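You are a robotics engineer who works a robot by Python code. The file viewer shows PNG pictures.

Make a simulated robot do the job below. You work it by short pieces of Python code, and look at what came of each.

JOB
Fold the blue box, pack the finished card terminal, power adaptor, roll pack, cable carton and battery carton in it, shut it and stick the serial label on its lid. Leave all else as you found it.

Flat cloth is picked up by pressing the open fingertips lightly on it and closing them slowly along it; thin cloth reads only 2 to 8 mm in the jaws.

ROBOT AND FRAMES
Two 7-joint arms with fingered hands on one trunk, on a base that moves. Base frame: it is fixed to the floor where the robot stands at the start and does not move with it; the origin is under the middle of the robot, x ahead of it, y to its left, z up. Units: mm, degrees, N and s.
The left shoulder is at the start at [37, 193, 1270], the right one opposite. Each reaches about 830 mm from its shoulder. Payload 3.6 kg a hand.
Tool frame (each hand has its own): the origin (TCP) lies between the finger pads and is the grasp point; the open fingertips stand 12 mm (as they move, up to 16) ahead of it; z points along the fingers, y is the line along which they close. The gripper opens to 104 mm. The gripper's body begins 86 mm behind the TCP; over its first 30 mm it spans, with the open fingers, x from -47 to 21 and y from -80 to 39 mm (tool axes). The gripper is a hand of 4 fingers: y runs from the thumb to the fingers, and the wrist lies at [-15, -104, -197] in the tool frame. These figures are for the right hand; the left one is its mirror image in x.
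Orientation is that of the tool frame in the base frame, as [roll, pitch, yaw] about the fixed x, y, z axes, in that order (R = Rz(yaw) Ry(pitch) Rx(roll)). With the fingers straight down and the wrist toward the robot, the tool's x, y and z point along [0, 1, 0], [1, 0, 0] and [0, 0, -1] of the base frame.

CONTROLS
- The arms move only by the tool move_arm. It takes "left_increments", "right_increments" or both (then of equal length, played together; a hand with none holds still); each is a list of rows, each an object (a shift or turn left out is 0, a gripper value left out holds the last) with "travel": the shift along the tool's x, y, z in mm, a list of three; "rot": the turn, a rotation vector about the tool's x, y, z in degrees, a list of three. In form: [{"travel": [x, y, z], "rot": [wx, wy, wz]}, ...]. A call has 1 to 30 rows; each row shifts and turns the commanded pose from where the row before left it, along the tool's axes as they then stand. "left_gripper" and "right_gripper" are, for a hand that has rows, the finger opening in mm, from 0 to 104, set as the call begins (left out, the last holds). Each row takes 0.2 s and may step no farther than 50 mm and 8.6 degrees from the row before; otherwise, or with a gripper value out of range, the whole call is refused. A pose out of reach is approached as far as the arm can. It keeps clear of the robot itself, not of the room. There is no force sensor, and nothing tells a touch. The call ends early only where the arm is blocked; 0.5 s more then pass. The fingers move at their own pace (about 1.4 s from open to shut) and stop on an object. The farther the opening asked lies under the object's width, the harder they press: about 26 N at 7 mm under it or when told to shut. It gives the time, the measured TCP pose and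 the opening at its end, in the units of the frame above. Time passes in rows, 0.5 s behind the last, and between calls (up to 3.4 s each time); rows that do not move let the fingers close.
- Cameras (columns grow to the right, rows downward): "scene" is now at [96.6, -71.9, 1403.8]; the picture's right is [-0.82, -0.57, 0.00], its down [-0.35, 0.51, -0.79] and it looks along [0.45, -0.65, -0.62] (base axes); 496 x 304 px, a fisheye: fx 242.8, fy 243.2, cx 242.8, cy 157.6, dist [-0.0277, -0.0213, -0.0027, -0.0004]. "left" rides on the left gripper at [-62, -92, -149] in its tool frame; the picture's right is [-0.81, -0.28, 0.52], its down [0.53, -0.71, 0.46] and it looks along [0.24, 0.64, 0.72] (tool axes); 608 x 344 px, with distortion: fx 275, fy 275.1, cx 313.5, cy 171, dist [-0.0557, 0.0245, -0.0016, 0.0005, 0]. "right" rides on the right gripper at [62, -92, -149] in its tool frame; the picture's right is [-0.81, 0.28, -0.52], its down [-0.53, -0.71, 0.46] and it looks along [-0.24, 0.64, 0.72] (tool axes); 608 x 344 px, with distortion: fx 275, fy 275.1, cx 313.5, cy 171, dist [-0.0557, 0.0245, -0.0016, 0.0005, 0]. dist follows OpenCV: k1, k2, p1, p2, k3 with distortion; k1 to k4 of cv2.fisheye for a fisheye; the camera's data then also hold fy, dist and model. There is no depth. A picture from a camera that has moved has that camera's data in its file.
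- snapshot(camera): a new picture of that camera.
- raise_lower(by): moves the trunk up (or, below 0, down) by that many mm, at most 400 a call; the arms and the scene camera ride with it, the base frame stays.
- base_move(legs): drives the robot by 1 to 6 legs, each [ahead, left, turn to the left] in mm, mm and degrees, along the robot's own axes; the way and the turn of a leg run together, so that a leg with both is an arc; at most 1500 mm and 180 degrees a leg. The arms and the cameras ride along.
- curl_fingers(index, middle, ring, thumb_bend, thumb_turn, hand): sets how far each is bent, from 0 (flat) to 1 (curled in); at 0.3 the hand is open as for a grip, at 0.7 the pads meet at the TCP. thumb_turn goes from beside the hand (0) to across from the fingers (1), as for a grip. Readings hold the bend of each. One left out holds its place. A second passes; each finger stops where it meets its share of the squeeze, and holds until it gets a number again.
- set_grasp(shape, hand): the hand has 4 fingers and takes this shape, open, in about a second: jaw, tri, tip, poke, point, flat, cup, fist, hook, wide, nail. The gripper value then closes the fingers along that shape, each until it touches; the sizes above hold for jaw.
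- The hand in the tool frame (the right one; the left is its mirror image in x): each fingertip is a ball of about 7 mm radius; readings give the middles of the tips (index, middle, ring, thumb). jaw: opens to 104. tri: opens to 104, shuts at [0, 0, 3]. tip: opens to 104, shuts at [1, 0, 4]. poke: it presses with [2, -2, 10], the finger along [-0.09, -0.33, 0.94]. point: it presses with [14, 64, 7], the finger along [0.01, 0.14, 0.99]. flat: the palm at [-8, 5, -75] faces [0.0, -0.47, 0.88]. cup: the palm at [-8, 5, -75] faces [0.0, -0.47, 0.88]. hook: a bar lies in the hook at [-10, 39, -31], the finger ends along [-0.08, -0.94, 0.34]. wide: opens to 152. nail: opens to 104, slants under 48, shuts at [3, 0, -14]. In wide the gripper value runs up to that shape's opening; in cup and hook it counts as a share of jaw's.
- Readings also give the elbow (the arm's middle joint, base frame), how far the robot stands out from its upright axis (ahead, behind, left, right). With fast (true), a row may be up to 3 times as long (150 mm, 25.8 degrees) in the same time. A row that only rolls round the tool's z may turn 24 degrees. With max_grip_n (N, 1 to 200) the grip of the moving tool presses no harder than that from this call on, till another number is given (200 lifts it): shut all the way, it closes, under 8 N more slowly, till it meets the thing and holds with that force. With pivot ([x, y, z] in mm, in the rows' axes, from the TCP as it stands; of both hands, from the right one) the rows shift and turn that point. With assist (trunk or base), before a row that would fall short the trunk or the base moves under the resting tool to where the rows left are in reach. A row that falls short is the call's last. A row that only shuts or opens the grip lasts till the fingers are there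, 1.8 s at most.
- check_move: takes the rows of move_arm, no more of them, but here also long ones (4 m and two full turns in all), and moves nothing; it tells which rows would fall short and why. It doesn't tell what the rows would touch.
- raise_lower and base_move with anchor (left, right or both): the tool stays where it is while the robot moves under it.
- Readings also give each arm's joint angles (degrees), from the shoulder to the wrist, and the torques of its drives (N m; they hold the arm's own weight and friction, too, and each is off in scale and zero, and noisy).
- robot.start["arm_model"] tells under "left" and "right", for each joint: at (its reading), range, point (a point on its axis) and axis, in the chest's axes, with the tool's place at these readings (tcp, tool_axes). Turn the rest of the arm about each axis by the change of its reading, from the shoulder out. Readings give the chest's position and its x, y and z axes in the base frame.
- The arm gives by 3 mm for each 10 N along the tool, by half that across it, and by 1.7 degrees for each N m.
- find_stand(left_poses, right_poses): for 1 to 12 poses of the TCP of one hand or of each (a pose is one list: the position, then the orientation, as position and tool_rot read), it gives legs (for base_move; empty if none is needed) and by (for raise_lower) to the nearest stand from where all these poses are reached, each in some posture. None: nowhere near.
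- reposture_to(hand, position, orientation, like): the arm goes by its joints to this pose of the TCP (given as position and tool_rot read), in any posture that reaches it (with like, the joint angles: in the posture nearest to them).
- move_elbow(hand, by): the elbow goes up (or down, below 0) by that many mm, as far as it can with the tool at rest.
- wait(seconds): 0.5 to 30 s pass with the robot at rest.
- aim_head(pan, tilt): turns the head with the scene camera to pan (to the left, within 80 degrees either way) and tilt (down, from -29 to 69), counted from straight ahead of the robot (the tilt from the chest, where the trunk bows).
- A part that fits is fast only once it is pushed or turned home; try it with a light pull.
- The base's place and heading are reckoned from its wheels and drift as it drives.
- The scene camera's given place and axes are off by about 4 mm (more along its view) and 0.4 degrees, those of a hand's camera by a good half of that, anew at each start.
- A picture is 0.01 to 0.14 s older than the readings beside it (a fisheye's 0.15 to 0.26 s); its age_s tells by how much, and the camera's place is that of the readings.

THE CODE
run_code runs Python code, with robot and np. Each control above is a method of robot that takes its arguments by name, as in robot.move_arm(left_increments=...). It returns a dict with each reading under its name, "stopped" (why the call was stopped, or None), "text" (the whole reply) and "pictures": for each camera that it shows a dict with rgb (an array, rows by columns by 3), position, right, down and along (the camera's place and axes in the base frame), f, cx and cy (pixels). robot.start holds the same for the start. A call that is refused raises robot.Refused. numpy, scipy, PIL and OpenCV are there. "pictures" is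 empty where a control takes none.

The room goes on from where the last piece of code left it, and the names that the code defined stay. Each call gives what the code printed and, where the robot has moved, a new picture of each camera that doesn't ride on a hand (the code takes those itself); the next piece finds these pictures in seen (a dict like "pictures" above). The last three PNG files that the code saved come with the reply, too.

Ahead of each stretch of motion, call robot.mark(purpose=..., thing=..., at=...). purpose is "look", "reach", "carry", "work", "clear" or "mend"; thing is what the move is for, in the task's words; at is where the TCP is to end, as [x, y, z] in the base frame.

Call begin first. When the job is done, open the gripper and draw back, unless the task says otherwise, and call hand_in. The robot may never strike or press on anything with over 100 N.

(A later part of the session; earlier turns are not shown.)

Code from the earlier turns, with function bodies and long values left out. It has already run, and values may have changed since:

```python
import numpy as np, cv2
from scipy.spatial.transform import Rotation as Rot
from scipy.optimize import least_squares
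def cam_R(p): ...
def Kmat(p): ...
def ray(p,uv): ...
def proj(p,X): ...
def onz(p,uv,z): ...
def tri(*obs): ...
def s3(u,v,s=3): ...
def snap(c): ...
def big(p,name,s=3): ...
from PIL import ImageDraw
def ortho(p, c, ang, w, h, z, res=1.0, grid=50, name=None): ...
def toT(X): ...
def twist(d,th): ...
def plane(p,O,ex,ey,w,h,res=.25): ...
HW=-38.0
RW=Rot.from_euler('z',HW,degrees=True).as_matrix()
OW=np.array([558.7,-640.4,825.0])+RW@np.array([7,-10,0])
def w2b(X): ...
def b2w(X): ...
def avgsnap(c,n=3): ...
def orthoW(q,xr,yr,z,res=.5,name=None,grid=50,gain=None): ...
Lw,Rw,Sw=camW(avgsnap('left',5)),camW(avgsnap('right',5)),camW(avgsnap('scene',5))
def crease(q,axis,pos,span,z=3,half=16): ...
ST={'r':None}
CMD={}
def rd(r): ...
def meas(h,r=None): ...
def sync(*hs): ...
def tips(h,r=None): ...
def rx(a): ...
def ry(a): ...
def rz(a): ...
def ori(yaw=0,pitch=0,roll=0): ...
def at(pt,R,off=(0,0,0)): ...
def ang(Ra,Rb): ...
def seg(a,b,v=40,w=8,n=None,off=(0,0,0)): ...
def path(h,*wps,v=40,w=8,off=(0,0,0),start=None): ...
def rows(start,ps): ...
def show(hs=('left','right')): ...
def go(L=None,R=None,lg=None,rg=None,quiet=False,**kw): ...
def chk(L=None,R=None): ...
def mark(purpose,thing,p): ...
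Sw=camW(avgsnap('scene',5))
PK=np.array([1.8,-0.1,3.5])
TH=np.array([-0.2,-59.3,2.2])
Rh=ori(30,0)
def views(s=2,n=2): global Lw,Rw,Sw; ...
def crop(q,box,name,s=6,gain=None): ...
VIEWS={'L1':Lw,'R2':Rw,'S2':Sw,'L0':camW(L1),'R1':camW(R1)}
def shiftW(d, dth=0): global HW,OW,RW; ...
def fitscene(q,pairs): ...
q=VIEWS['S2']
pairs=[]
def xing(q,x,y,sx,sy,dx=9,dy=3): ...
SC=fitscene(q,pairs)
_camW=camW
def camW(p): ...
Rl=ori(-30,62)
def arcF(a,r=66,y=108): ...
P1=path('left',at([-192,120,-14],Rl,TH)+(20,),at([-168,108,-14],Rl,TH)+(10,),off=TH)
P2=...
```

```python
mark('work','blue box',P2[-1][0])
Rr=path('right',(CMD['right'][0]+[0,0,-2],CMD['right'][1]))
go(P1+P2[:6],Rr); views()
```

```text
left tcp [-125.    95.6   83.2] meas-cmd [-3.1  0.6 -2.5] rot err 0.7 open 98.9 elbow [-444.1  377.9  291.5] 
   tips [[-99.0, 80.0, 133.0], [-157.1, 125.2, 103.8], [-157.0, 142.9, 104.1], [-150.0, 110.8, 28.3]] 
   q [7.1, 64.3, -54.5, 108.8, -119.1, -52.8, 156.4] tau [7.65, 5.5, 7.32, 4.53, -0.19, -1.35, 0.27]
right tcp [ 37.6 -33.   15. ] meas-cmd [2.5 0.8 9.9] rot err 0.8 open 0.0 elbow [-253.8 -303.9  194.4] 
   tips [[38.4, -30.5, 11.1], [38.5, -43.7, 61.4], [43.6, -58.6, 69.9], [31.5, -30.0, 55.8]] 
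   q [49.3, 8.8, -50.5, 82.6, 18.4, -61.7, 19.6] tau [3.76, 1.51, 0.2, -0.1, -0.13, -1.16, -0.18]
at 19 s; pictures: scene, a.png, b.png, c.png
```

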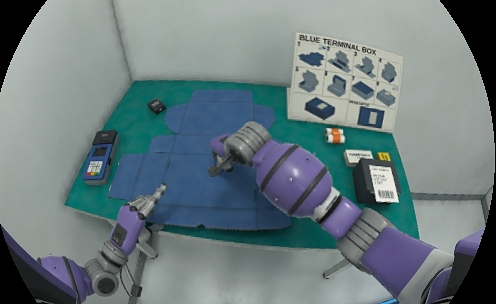

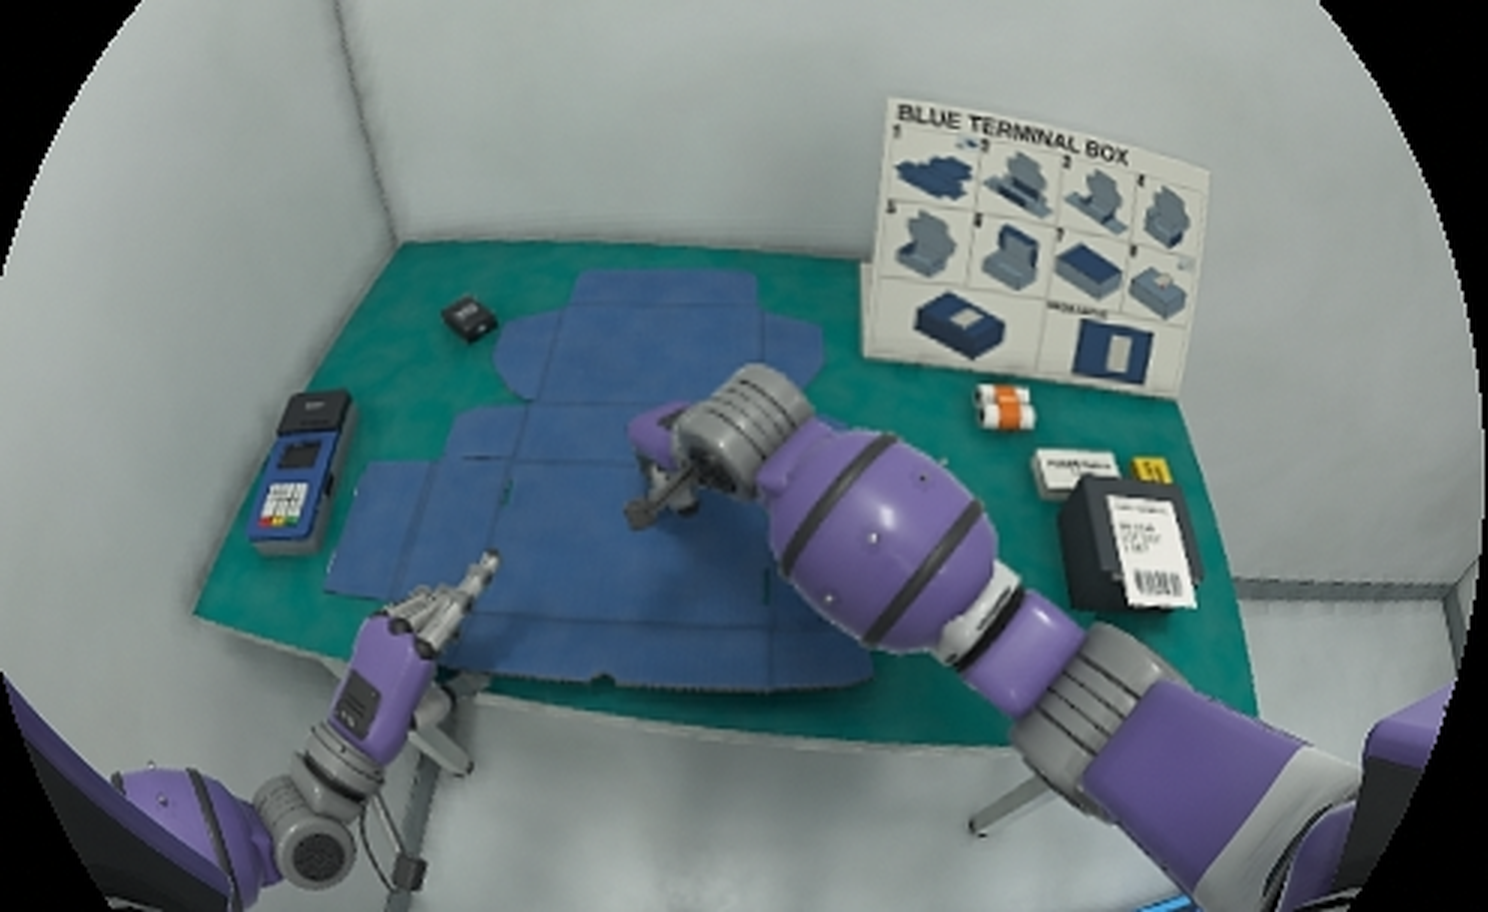

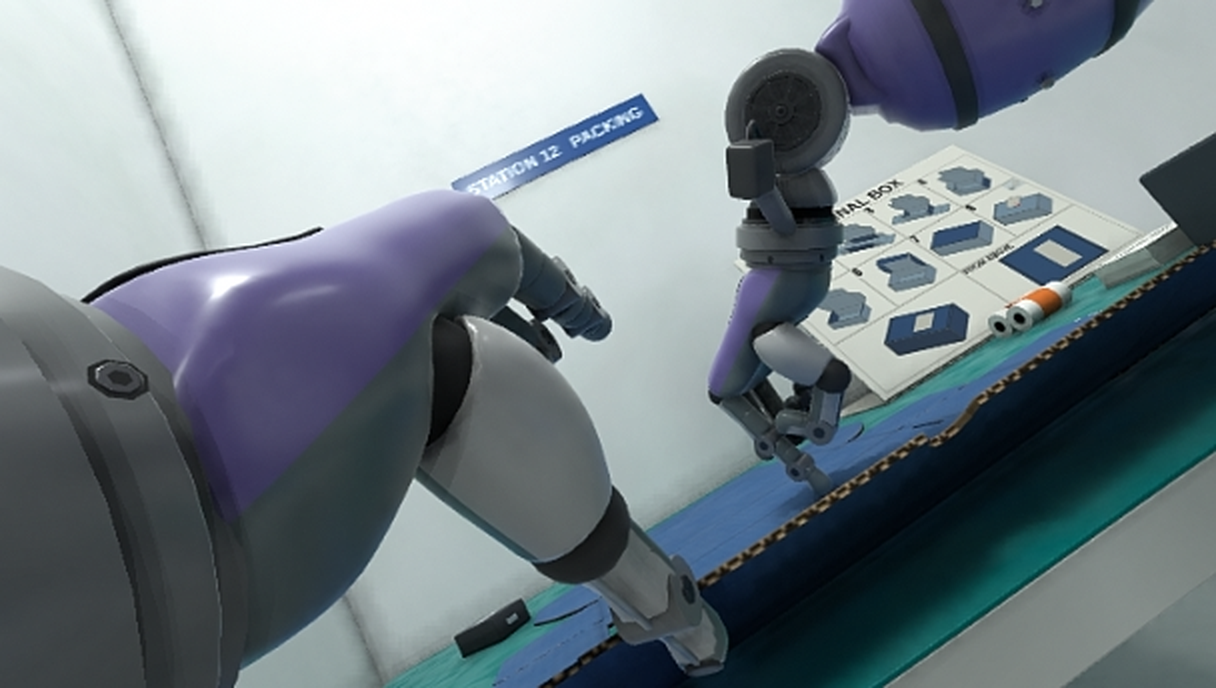

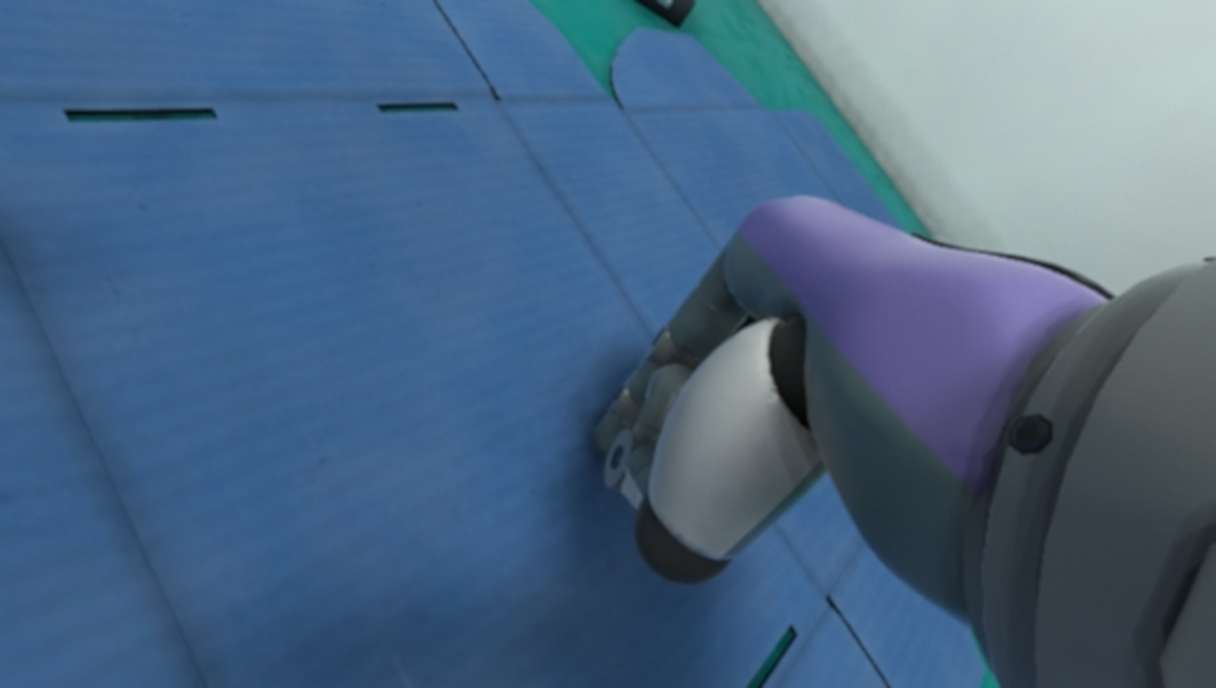

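```python
orthoW(VIEWS['L0'],(-110,440),(-330,20),3,.4,'a.png',grid=20,gain=(20,1.6));
orthoW(VIEWS['R1'],(-160,120),(-330,-90),3,.25,'b.png',grid=20,gain=(20,1.6));
```

```text
at 19 s; pictures: a.png, b.png
```

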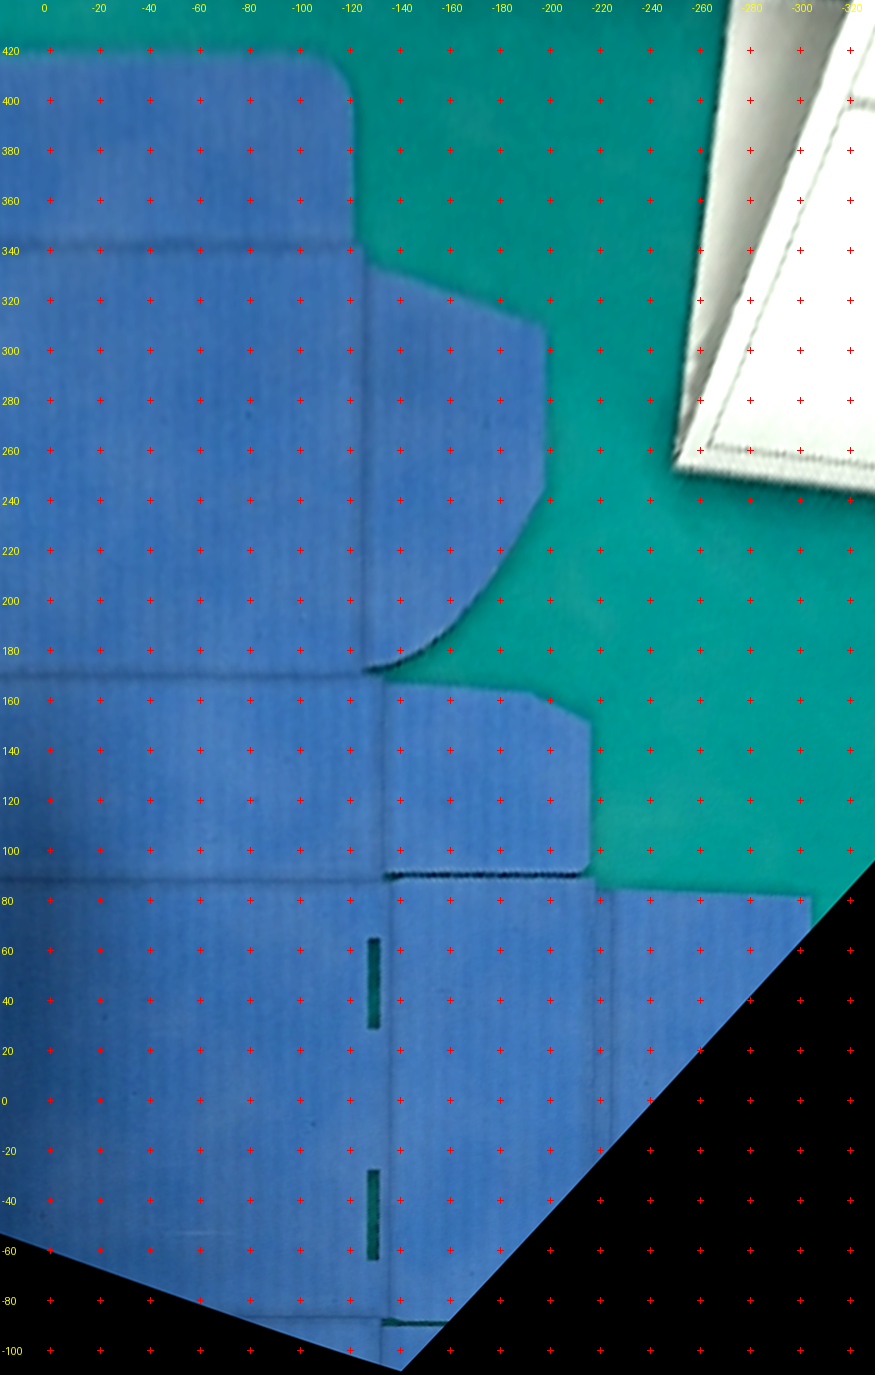

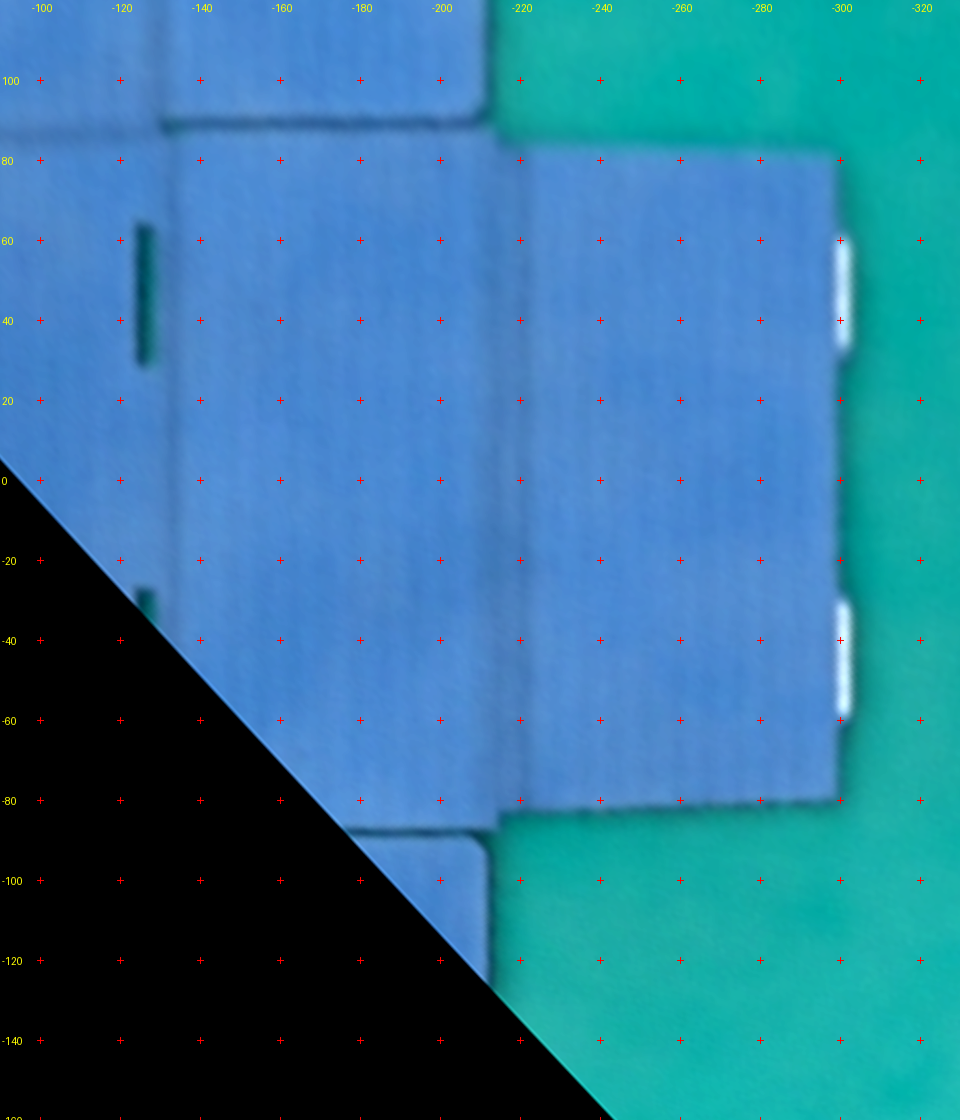

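```python
def T4(R=np.eye(3),p=(0,0,0)):
    T=np.eye(4); T[:3,:3]=R; T[:3,3]=p; return T
HX,HY,HH=86.5,133,81.5
# each panel: parent, hinge origin (parent frame), heading of its x axis, outline (x outward from hinge), angle key
def mir(pl): return [(a,-b) for a,b in pl][::-1]
earp=[(0,3),(80,3),(82.5,6),(82.5,64),(60,75),(0,79)]
dustp=[(0,2),(15,4),(32,16),(52,42),(72,75),(72,138),(0,163)]
wallp=[(0,-130),(HH,-130),(HH,130),(0,130)]
PAN={'base':(None,None,0,[(-HX,-HY),(HX,-HY),(HX,HY),(-HX,HY)]),
 'F':('base',(-HX,0),180,wallp),'B':('base',(HX,0),0,wallp),
 'FL':('F',(0,-130),-90,earp),'FR':('F',(0,130),90,mir(earp)),
 'BL':('B',(0,130),90,mir(earp)),'BR':('B',(0,-130),-90,earp),
 'lid':('B',(HH,0),0,[(0,-123),(170,-123),(170,123),(0,123)]),
 'tuck':('lid',(170,0),0,[(0,-118),(62,-118),(73,-113),(77,-103),(77,103),(73,113),(62,118),(0,118)]),
 'DL':('lid',(0,123),90,mir(dustp)),'DR':('lid',(0,-123),-90,dustp)}
for s,sg in (('L',1),('R',-1)):
    PAN['O'+s]=('base',(0,sg*HY),90*sg,[(0,-87.5),(81,-87.5),(81,87.5),(0,87.5)])
    PAN['S'+s]=('O'+s,(81,0),0,[(0,-84),(7,-84),(7,84),(0,84)])
    PAN['I'+s]=('S'+s,(7,0),0,[(0,-84),(79,-81),(79,81),(0,84)])
BOX=dict(x=0,y=0,th=0,z=0,rx=0,ry=0,**{k:0 for k in PAN if k!='base'})
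def frames(B):
    F={'base':T4(rz(B['th'])@rx(B['rx'])@ry(B['ry']),(B['x'],B['y'],1.5+B['z']))}
    for k,(par,o,hd,pl) in PAN.items():
        if par: F[k]=F[par]@T4(rz(hd)@ry(-B[k]),(o[0],o[1],0))
    return F
def P(B,k,x,y,z=0): return (frames(B)[k]@np.array([x,y,z,1.]))[:3]
def outlines(B,cam=None):
    F=frames(B); out={}
    for k,v in PAN.items():
        side=0 if cam is None else 1.5*np.sign((cam-F[k][:3,3])@F[k][:3,2])
        out[k]=np.array([[a,b,side,1] for a,b in v[3]])@F[k].T[:,:3]
    if cam is not None:
        for i,(sx,sy) in enumerate([(1,1),(1,-1),(-1,1),(-1,-1)]):
            out['slot%d'%i]=np.array([[sx*a,sy*b,1.5,1] for a,b in [(28,124),(64,124),(64,129),(28,129)]])@F['base'].T[:,:3]
    return out
from matplotlib.path import Path as MP
def hidden(B,X,cam):
    F=frames(B); hid=np.zeros(len(X),bool)
    for k,v in PAN.items():
        Ti=np.linalg.inv(F[k]); c=Ti[:3,:3]@cam+Ti[:3,3]; x=X@Ti[:3,:3].T+Ti[:3,3]
        t=c[2]/(c[2]-x[:,2]+1e-9); hit=c[:2]+t[:,None]*(x[:,:2]-c[:2])
        hid|=(t>0)&(t<1)&(np.abs(x[:,2])>2.2)&MP(v[3]).contains_points(hit)
    return hid
def samples(B,cam,step=5):
    Xs=[];Ds=[];Ks=[]
    for k,pl in outlines(B,cam).items():
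        for a,b in zip(pl,np.roll(pl,-1,0)):
            n=max(1,int(np.linalg.norm(b-a)/step+1e-3)); t=(np.arange(n)+.5)/n
            Xs.append(a+t[:,None]*(b-a)); Ds.append(np.tile((b-a)/np.linalg.norm(b-a),(n,1))); Ks+=[k]*n
    return np.vstack(Xs),np.vstack(Ds),np.array(Ks)
def overlay(q,B,name,s=3,box=None,gain=(0,1.25),pts=None):
    box=box or (0,0,q['rgb'].shape[1],q['rgb'].shape[0])
    I=crop(q,box,name,s,gain); d=ImageDraw.Draw(I)
    if B:
        X,D,K=samples(B,q['position'],4); h=hidden(B,X,q['position']); uv=(proj(q,X)-box[:2]+.5)*s-.5
        for (u,v),hh in zip(uv,h):
            if not hh: d.ellipse([u-1,v-1,u+1,v+1],fill='red')
    if pts is not None:
        for u,v in (proj(q,pts)-box[:2]+.5)*s-.5: d.ellipse([u-3,v-3,u+3,v+3],outline='yellow')
    I.save(name)
from scipy.ndimage import map_coordinates as mc
def fitpts(B,keys,obs,verbose=True):
    # obs: (view, panel, (x,y[,z]), (u,v))
    def res(x):
        b=dict(B,**dict(zip(keys,x))); return np.r_[np.concatenate([proj(q,P(b,k,*xy))[0]-uv for q,k,xy,uv in obs]),(x-x0)*.003]
    x0=np.array([B[k] for k in keys],float); s=least_squares(res,x0)
    b=dict(B,**dict(zip(keys,map(float,s.x))))
    if verbose: print({k:round(b[k],1) for k in keys},'res px',s.fun[:-len(keys)])
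    return b
def edgefit(B,keys,qs,sig=(2.5,1.2,.7),rng=1.0):
    B=dict(B)
    for sg in sig:
        pre=[]
        for q in qs:
            im=q['rgb'].astype(np.float32); f=np.log(im+12)
            blue=((im[...,2]>im[...,0]*1.45+4)&(im[...,2]>im[...,1]*1.12)).astype(np.uint8)
            purple=((im[...,0]>im[...,1]*1.08)&(im[...,2]>im[...,1]*1.2)).astype(np.uint8)
            m=cv2.dilate(cv2.morphologyEx(blue,cv2.MORPH_OPEN,np.ones((2,2))),np.ones((7,7)))&(1-cv2.dilate(purple,np.ones((3,3))))
            g=cv2.GaussianBlur(f,(0,0),.7); gy,gx=np.gradient(g,axis=(0,1))
            J=[(gx*gx).sum(2),(gx*gy).sum(2),(gy*gy).sum(2)]; n=np.sqrt(J[0]+J[2])+.04
            J=[cv2.GaussianBlur(j/n**2*m,(0,0),sg) for j in J]
            X,D,K=samples(B,q['position']); pre.append((q,J,~hidden(B,X,q['position'])))
        def score(b):
            t=0
            for q,J,vis in pre:
                X,D,K=samples(b,q['position']); X=X[vis]; D=D[vis]
                uv=proj(q,X); e=proj(q,X+D)-uv; L=np.linalg.norm(e,axis=1)+1e-9; nx,ny=-e[:,1]/L,e[:,0]/L
                a,bb,c=[mc(j,[uv[:,1],uv[:,0]],order=1) for j in J]
                t+=((a*(nx*nx-.5*ny*ny)+3*bb*nx*ny+c*(ny*ny-.5*nx*nx))*np.minimum(L,1.)).sum()
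            return t
        best=score(B)
        for st in np.array([2,1,.4])*sg*rng:
            for it in range(4):
                ch=False
                for k in keys:
                    d=st*(.3 if k in('th','rx','ry') else 1)
                    for sgn in (1,-1):
                        b=dict(B); b[k]+=sgn*d; sc=score(b)
                        if sc>best: best=sc;B=b;ch=True;break
                if not ch: break
    print({k:round(float(B[k]),1) for k in keys}); return B
BOX.update(x=4,y=0,th=-3,F=22)
BOX=edgefit(BOX,['x','y','th','F','rx','ry','z'],[Sw,Rw,Lw])
overlay(Sw,BOX,'a.png',5,(60,60,360,270));overlay(Lw,BOX,'b.png',2);overlay(Rw,BOX,'c.png',2)
```

```text
Traceback (most recent call last):
  File "code21", line 37, in <module>
    from matplotlib.path import Path as MP
ModuleNotFoundError: No module named 'matplotlib'
at 19 s; pictures: none, as the robot has not moved
```

```python
def inpoly(pl,pts):
    pl=np.array(pl,float); e=np.roll(pl,-1,0)-pl
    c=e[None,:,0]*(pts[:,None,1]-pl[None,:,1])-e[None,:,1]*(pts[:,None,0]-pl[None,:,0])
    return (c>0).all(1)|(c<0).all(1)
def hidden(B,X,cam):
    F=frames(B); hid=np.zeros(len(X),bool)
    for k,v in PAN.items():
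        Ti=np.linalg.inv(F[k]); c=Ti[:3,:3]@cam+Ti[:3,3]; x=X@Ti[:3,:3].T+Ti[:3,3]
        t=c[2]/(c[2]-x[:,2]+1e-9); hit=c[:2]+t[:,None]*(x[:,:2]-c[:2])
        hid|=(t>0)&(t<1)&(np.abs(x[:,2])>2.2)&inpoly(v[3],hit)
    return hid
_SMP={}
def samples(B,cam,step=5):
    if step not in _SMP:
        d={}
        pls={k:[v[3]] for k,v in PAN.items()}
        pls['base']+=[[(sx*a,sy*b) for a,b in [(28,124),(64,124),(64,129),(28,129)]] for sx in(1,-1) for sy in (1,-1)]
        for k in pls:
            Xs=[];Ds=[]
            for pl in pls[k]:
                pl=np.array(pl,float)
                for a,b in zip(pl,np.roll(pl,-1,0)):
                    n=max(1,int(np.linalg.norm(b-a)/step+1e-3)); t=(np.arange(n)+.5)/n
                    Xs.append(a+t[:,None]*(b-a)); Ds.append(np.tile((b-a)/np.linalg.norm(b-a),(n,1)))
            d[k]=(np.vstack(Xs),np.vstack(Ds))
        _SMP[step]=d
    F=frames(B); Xs=[];Ds=[];Ks=[]
    for k,(x,d) in _SMP[step].items():
        T=F[k]; side=1.5*np.sign((cam-T[:3,3])@T[:3,2])
        Xs.append(x@T[:3,:2].T+T[:3,3]+side*T[:3,2]); Ds.append(d@T[:3,:2].T); Ks+=[k]*len(x)
    return np.vstack(Xs),np.vstack(Ds),Ks
def _r(a): a=np.radians(a); return np.cos(a),np.sin(a)
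def rx(a): c,s=_r(a); return np.array([[1,0,0],[0,c,-s],[0,s,c]])
def ry(a): c,s=_r(a); return np.array([[c,0,s],[0,1,0],[-s,0,c]])
def rz(a): c,s=_r(a); return np.array([[c,-s,0],[s,c,0],[0,0,1]])
def overlay(q,B,name,s=3,box=None,gain=(0,1.25),pts=None):
    box=box or (0,0,q['rgb'].shape[1],q['rgb'].shape[0])
    I=crop(q,box,name,s,gain); d=ImageDraw.Draw(I)
    if B:
        X,D,K=samples(B,q['position'],4); h=hidden(B,X,q['position']); uv=(proj(q,X)-box[:2]+.5)*s-.5
        for (u,v),hh in zip(uv,h):
            if not hh and abs(u)<5e3 and abs(v)<5e3: d.ellipse([u-1,v-1,u+1,v+1],fill='red')
    if pts is not None:
        for u,v in (proj(q,pts)-box[:2]+.5)*s-.5: d.ellipse([u-3,v-3,u+3,v+3],outline='yellow')
    I.save(name)
from scipy.ndimage import map_coordinates as mc
def fitpts(B,keys,obs,verbose=True):
    def res(x):
        b=dict(B,**dict(zip(keys,x))); return np.r_[np.concatenate([proj(q,P(b,k,*xy))[0]-uv for q,k,xy,uv in obs]),(x-x0)*.003]
    x0=np.array([B[k] for k in keys],float); s=least_squares(res,x0)
    b=dict(B,**dict(zip(keys,map(float,s.x))))
    if verbose: print({k:round(b[k],1) for k in keys},'res px',s.fun[:-len(keys)])
    return b
def edgefit(B,keys,qs,sig=(2.5,1.2,.7),rng=1.0):
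    B=dict(B)
    for sg in sig:
        pre=[]
        for q in qs:
            im=q['rgb'].astype(np.float32); f=np.log(im+12)
            blue=((im[...,2]>im[...,0]*1.45+4)&(im[...,2]>im[...,1]*1.12)).astype(np.uint8)
            purple=((im[...,0]>im[...,1]*1.08)&(im[...,2]>im[...,1]*1.2)).astype(np.uint8)
            m=cv2.dilate(cv2.morphologyEx(blue,cv2.MORPH_OPEN,np.ones((2,2))),np.ones((7,7)))&(1-cv2.dilate(purple,np.ones((3,3))))
            g=cv2.GaussianBlur(f,(0,0),.7); gy,gx=np.gradient(g,axis=(0,1))
            J=[(gx*gx).sum(2),(gx*gy).sum(2),(gy*gy).sum(2)]; n=np.sqrt(J[0]+J[2])+.04
            J=[cv2.GaussianBlur(j/n**2*m,(0,0),sg) for j in J]
            X,D,K=samples(B,q['position']); vis=~hidden(B,X,q['position']); L=np.minimum(np.linalg.norm(proj(q,X+D)-proj(q,X),axis=1),1.)
            pre.append((q,J,vis,L[vis]))
        def score(b):
            t=0
            for q,J,vis,Lw_ in pre:
                X,D,K=samples(b,q['position']); X=X[vis]; D=D[vis]
                uv=proj(q,X); e=proj(q,X+D)-uv; L=np.linalg.norm(e,axis=1)+1e-9; nx,ny=-e[:,1]/L,e[:,0]/L
                a,bb,c=[mc(j,[uv[:,1],uv[:,0]],order=1) for j in J]
                t+=((a*(nx*nx-.5*ny*ny)+3*bb*nx*ny+c*(ny*ny-.5*nx*nx))*Lw_).sum()
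            return t
        best=score(B)
        for st in np.array([2,1,.4])*sg*rng:
            for it in range(4):
                ch=False
                for k in keys:
                    d=st*(.3 if k in('th','rx','ry') else 1)
                    for sgn in (1,-1):
                        b=dict(B); b[k]+=sgn*d; sc=score(b)
                        if sc>best: best=sc;B=b;ch=True;break
                if not ch: break
    print({k:round(float(B[k]),1) for k in keys}); return B
BOX.update(x=4,y=0,th=-3,F=22)
BOX=edgefit(BOX,['x','y','th','F'],[Sw,Rw,Lw])
overlay(Sw,BOX,'a.png',5,(60,60,360,270));overlay(Lw,BOX,'b.png',2);overlay(Rw,BOX,'c.png',2)
```

```text
{'x': 3.5, 'y': 5.2, 'th': -2.6, 'F': 30.7}
at 19 s; pictures: a.png, b.png, c.png
```

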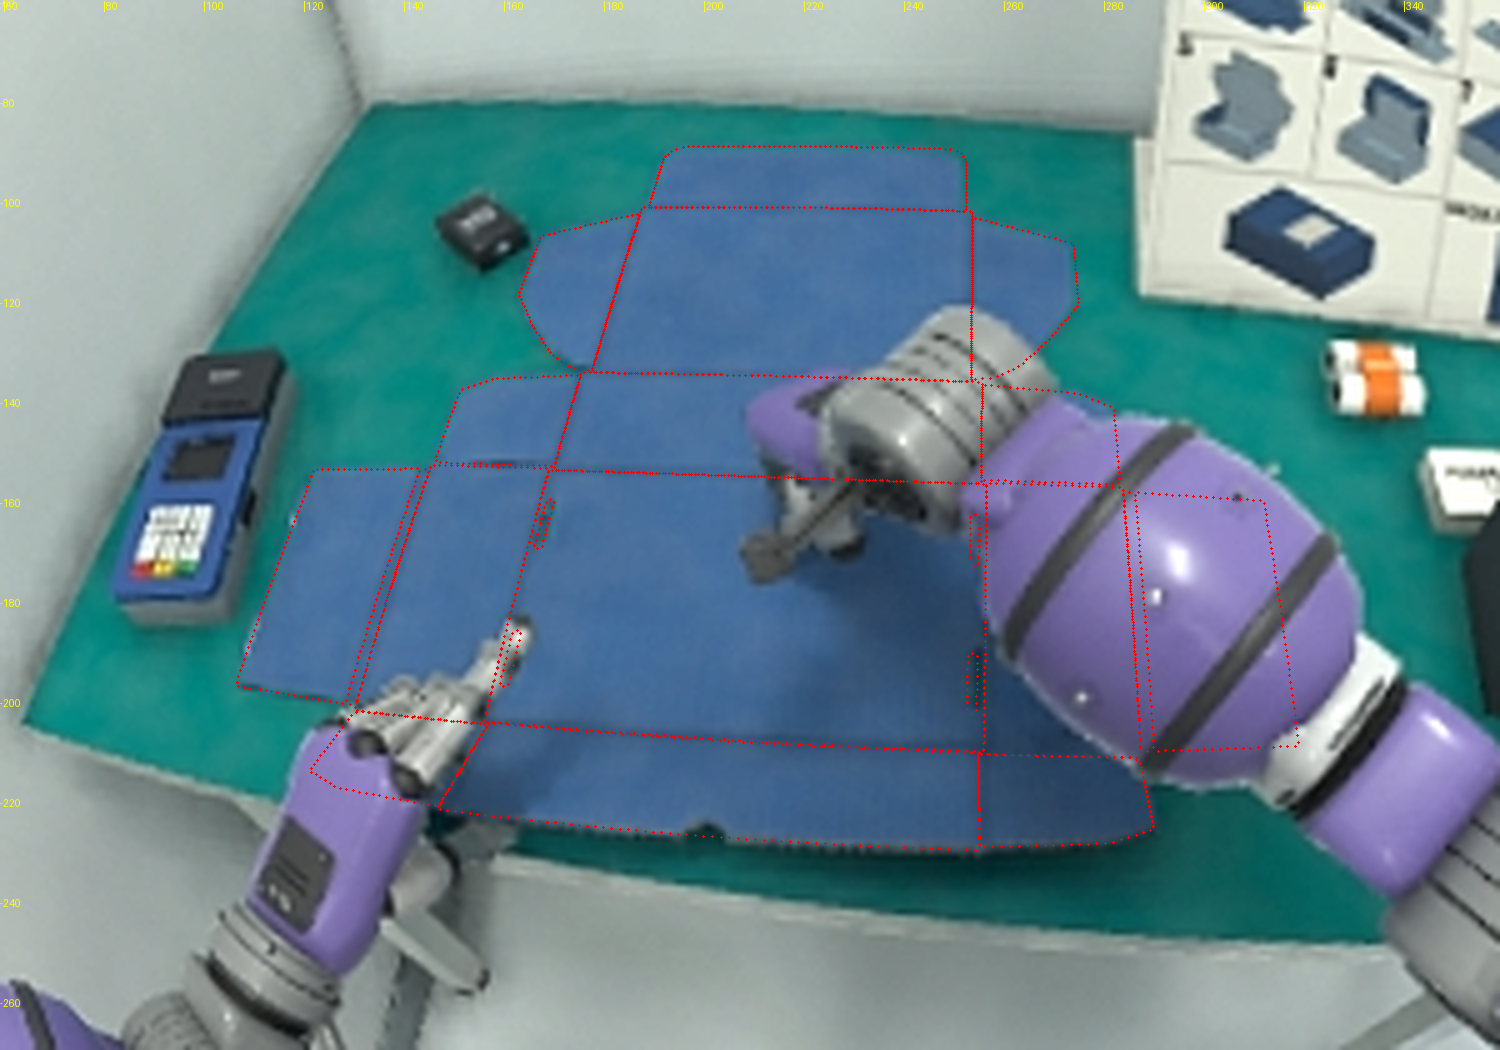

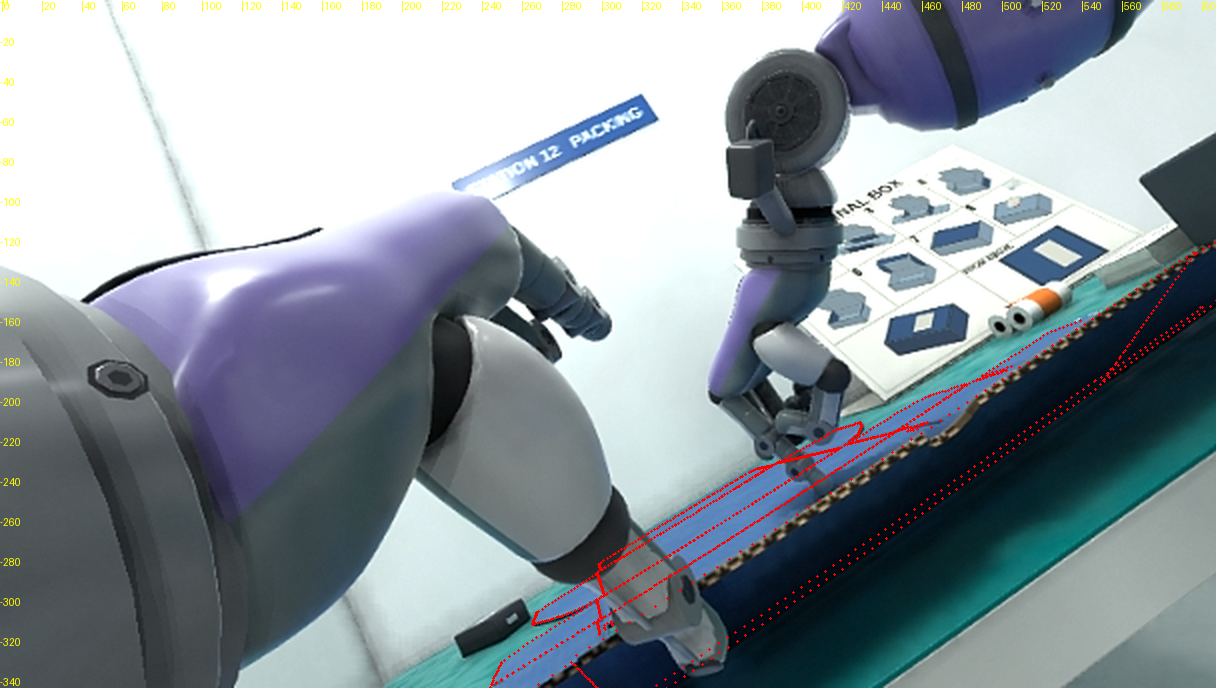

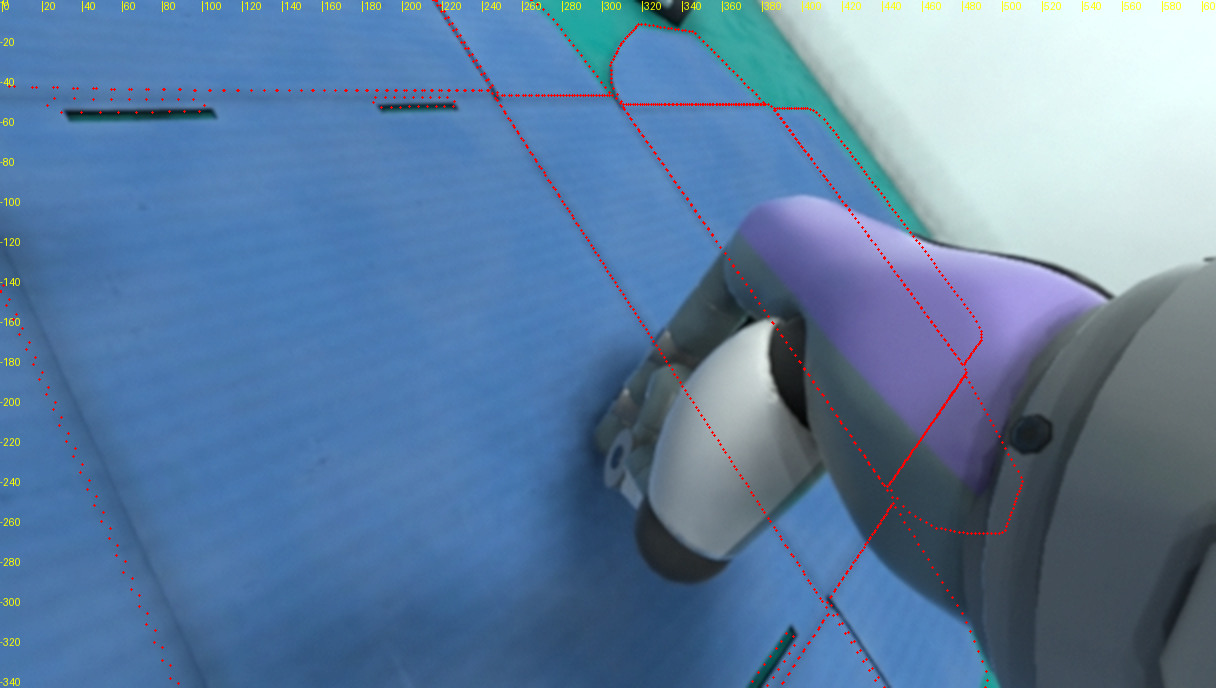

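```python
def bp(p,B=None):
    B=B or BOX; return rz(B['th'])@np.array(p,float)+[B['x'],B['y'],0]
aa=np.linspace(40,113,7)
P3=[at(bp(arcF(a,65,103-(a-28)*.3)),ori(-28,62-(a-25)*.15),TH) for a in aa]
mark('work','blue box',P3[-1][0])
go(P3); views()
B1=edgefit(dict(BOX,F=120),['x','y','th','F'],[Sw,Rw,Lw]); overlay(Sw,B1,'a.png',5,(60,60,360,270))
P4=[at(bp(arcF(a,67,78)),ori(-28,49),TH) for a in (100,85,70,55)]
go(P4); views()
overlay(Sw,None,'b.png',5,(60,60,360,270));overlay(Lw,None,'c.png',2)
```

```text
left tcp [-23.1  68.7 106.7] meas-cmd [-2.2  0.7 -0.7] rot err 0.3 open 98.0 elbow [-405.4  364.3  270.3] 
   tips [[12.2, 49.4, 148.8], [-51.4, 94.8, 136.0], [-51.7, 112.3, 138.1], [-55.6, 86.7, 61.9]] 
   q [18.6, 58.7, -44.6, 114.2, -83.5, -22.4, 128.9] tau [10.7, 4.33, 7.37, 3.65, -0.1, -0.69, 0.25]
{'x': 7.5, 'y': 4.7, 'th': -2.9, 'F': 117.0}
left tcp [-85.7  71.4 104.6] meas-cmd [-1.  -0.1  2. ] rot err 0.2 open 98.4 elbow [-434.5  381.   295.9] 
   tips [[-50.7, 52.0, 146.9], [-114.2, 97.4, 133.7], [-114.5, 115.0, 135.8], [-117.9, 89.2, 58.8]] 
   q [8.1, 64.4, -45.1, 121.4, -90.0, -31.5, 131.3] tau [5.31, 5.33, 5.84, 3.59, -0.05, -0.59, 0.18]
at 22 s; pictures: scene, a.png, b.png, c.png
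```

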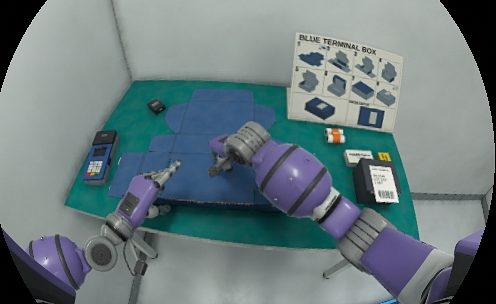

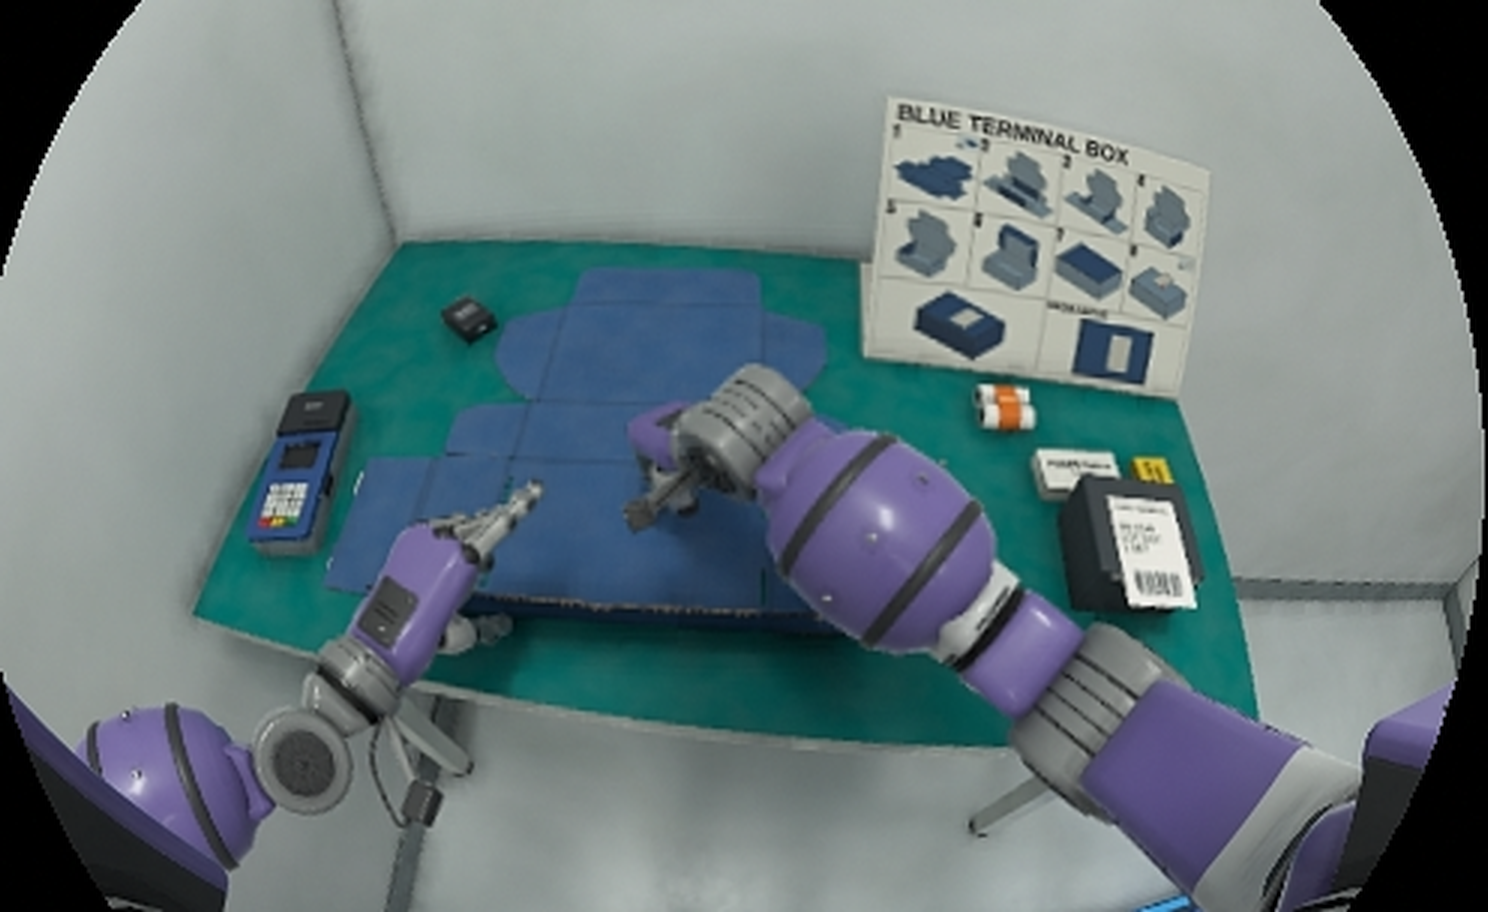

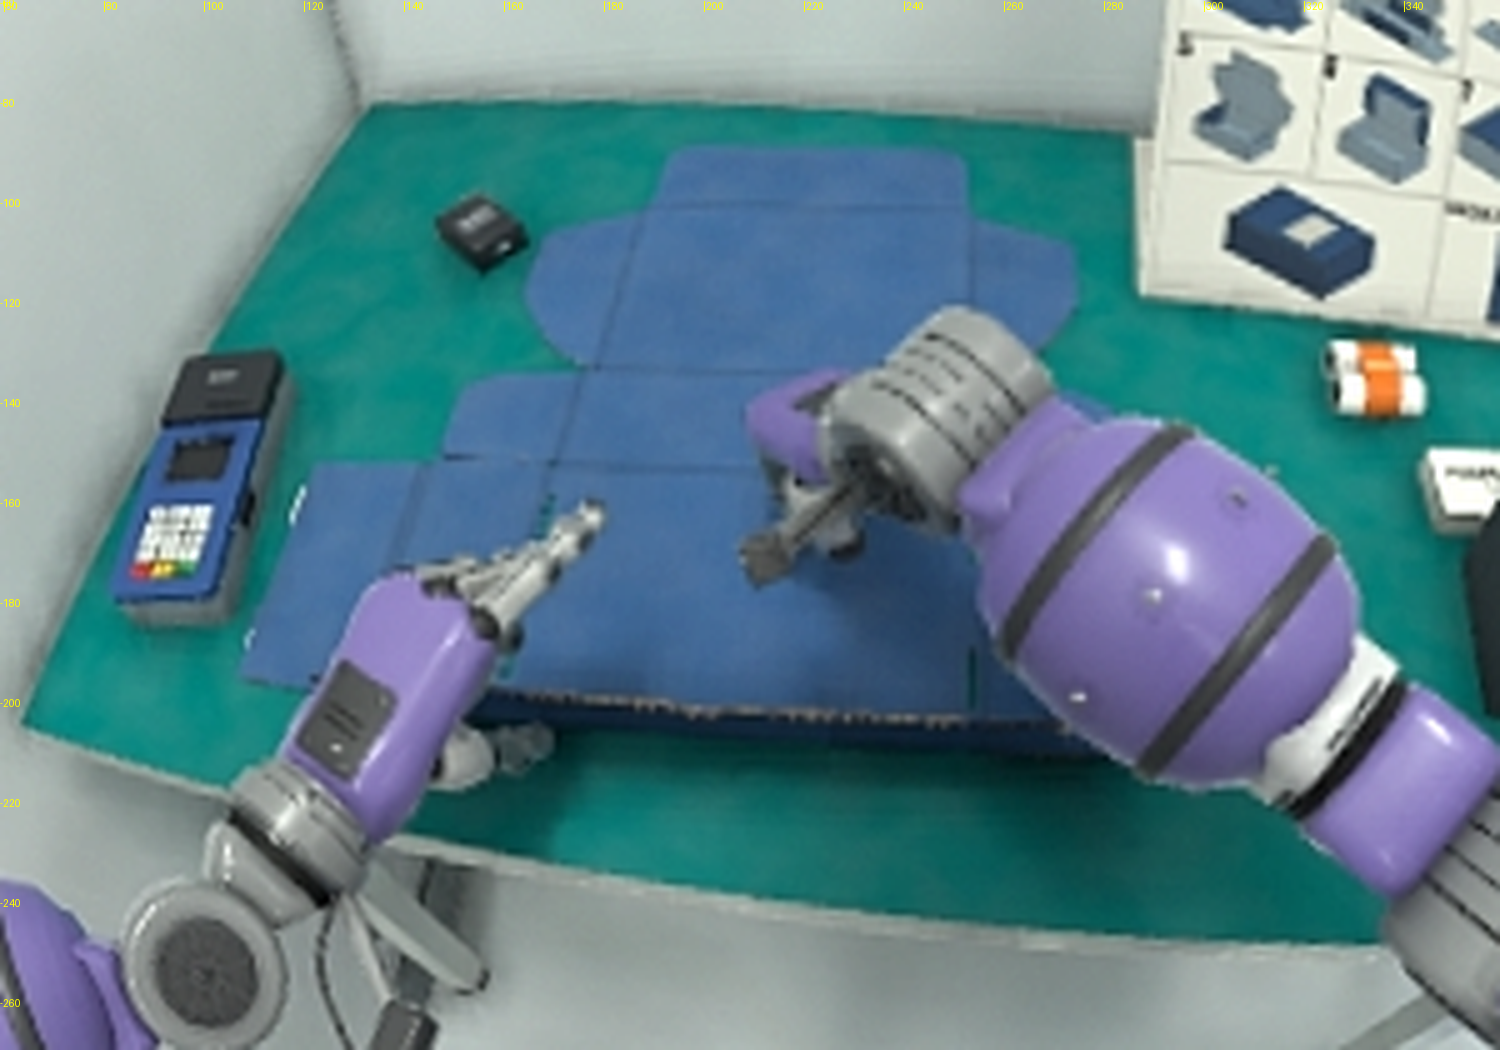

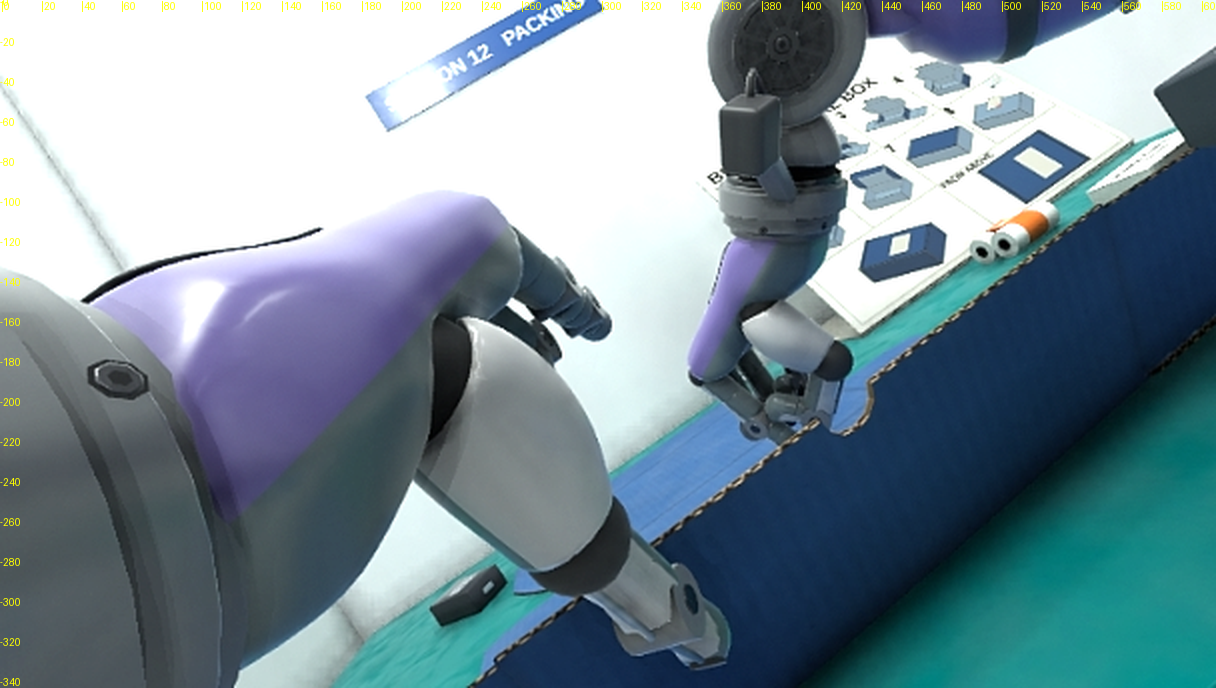

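```python
BOX=edgefit(dict(B1,F=80),['x','y','th','F'],[Sw,Rw,Lw]); overlay(Sw,BOX,'a.png',5,(60,60,360,270));overlay(Lw,BOX,'b.png',2);overlay(Rw,BOX,'c.png',2)
```

```text
{'x': 7.3, 'y': 5.9, 'th': -2.9, 'F': 73.4}
at 22 s; pictures: a.png, b.png, c.png
```

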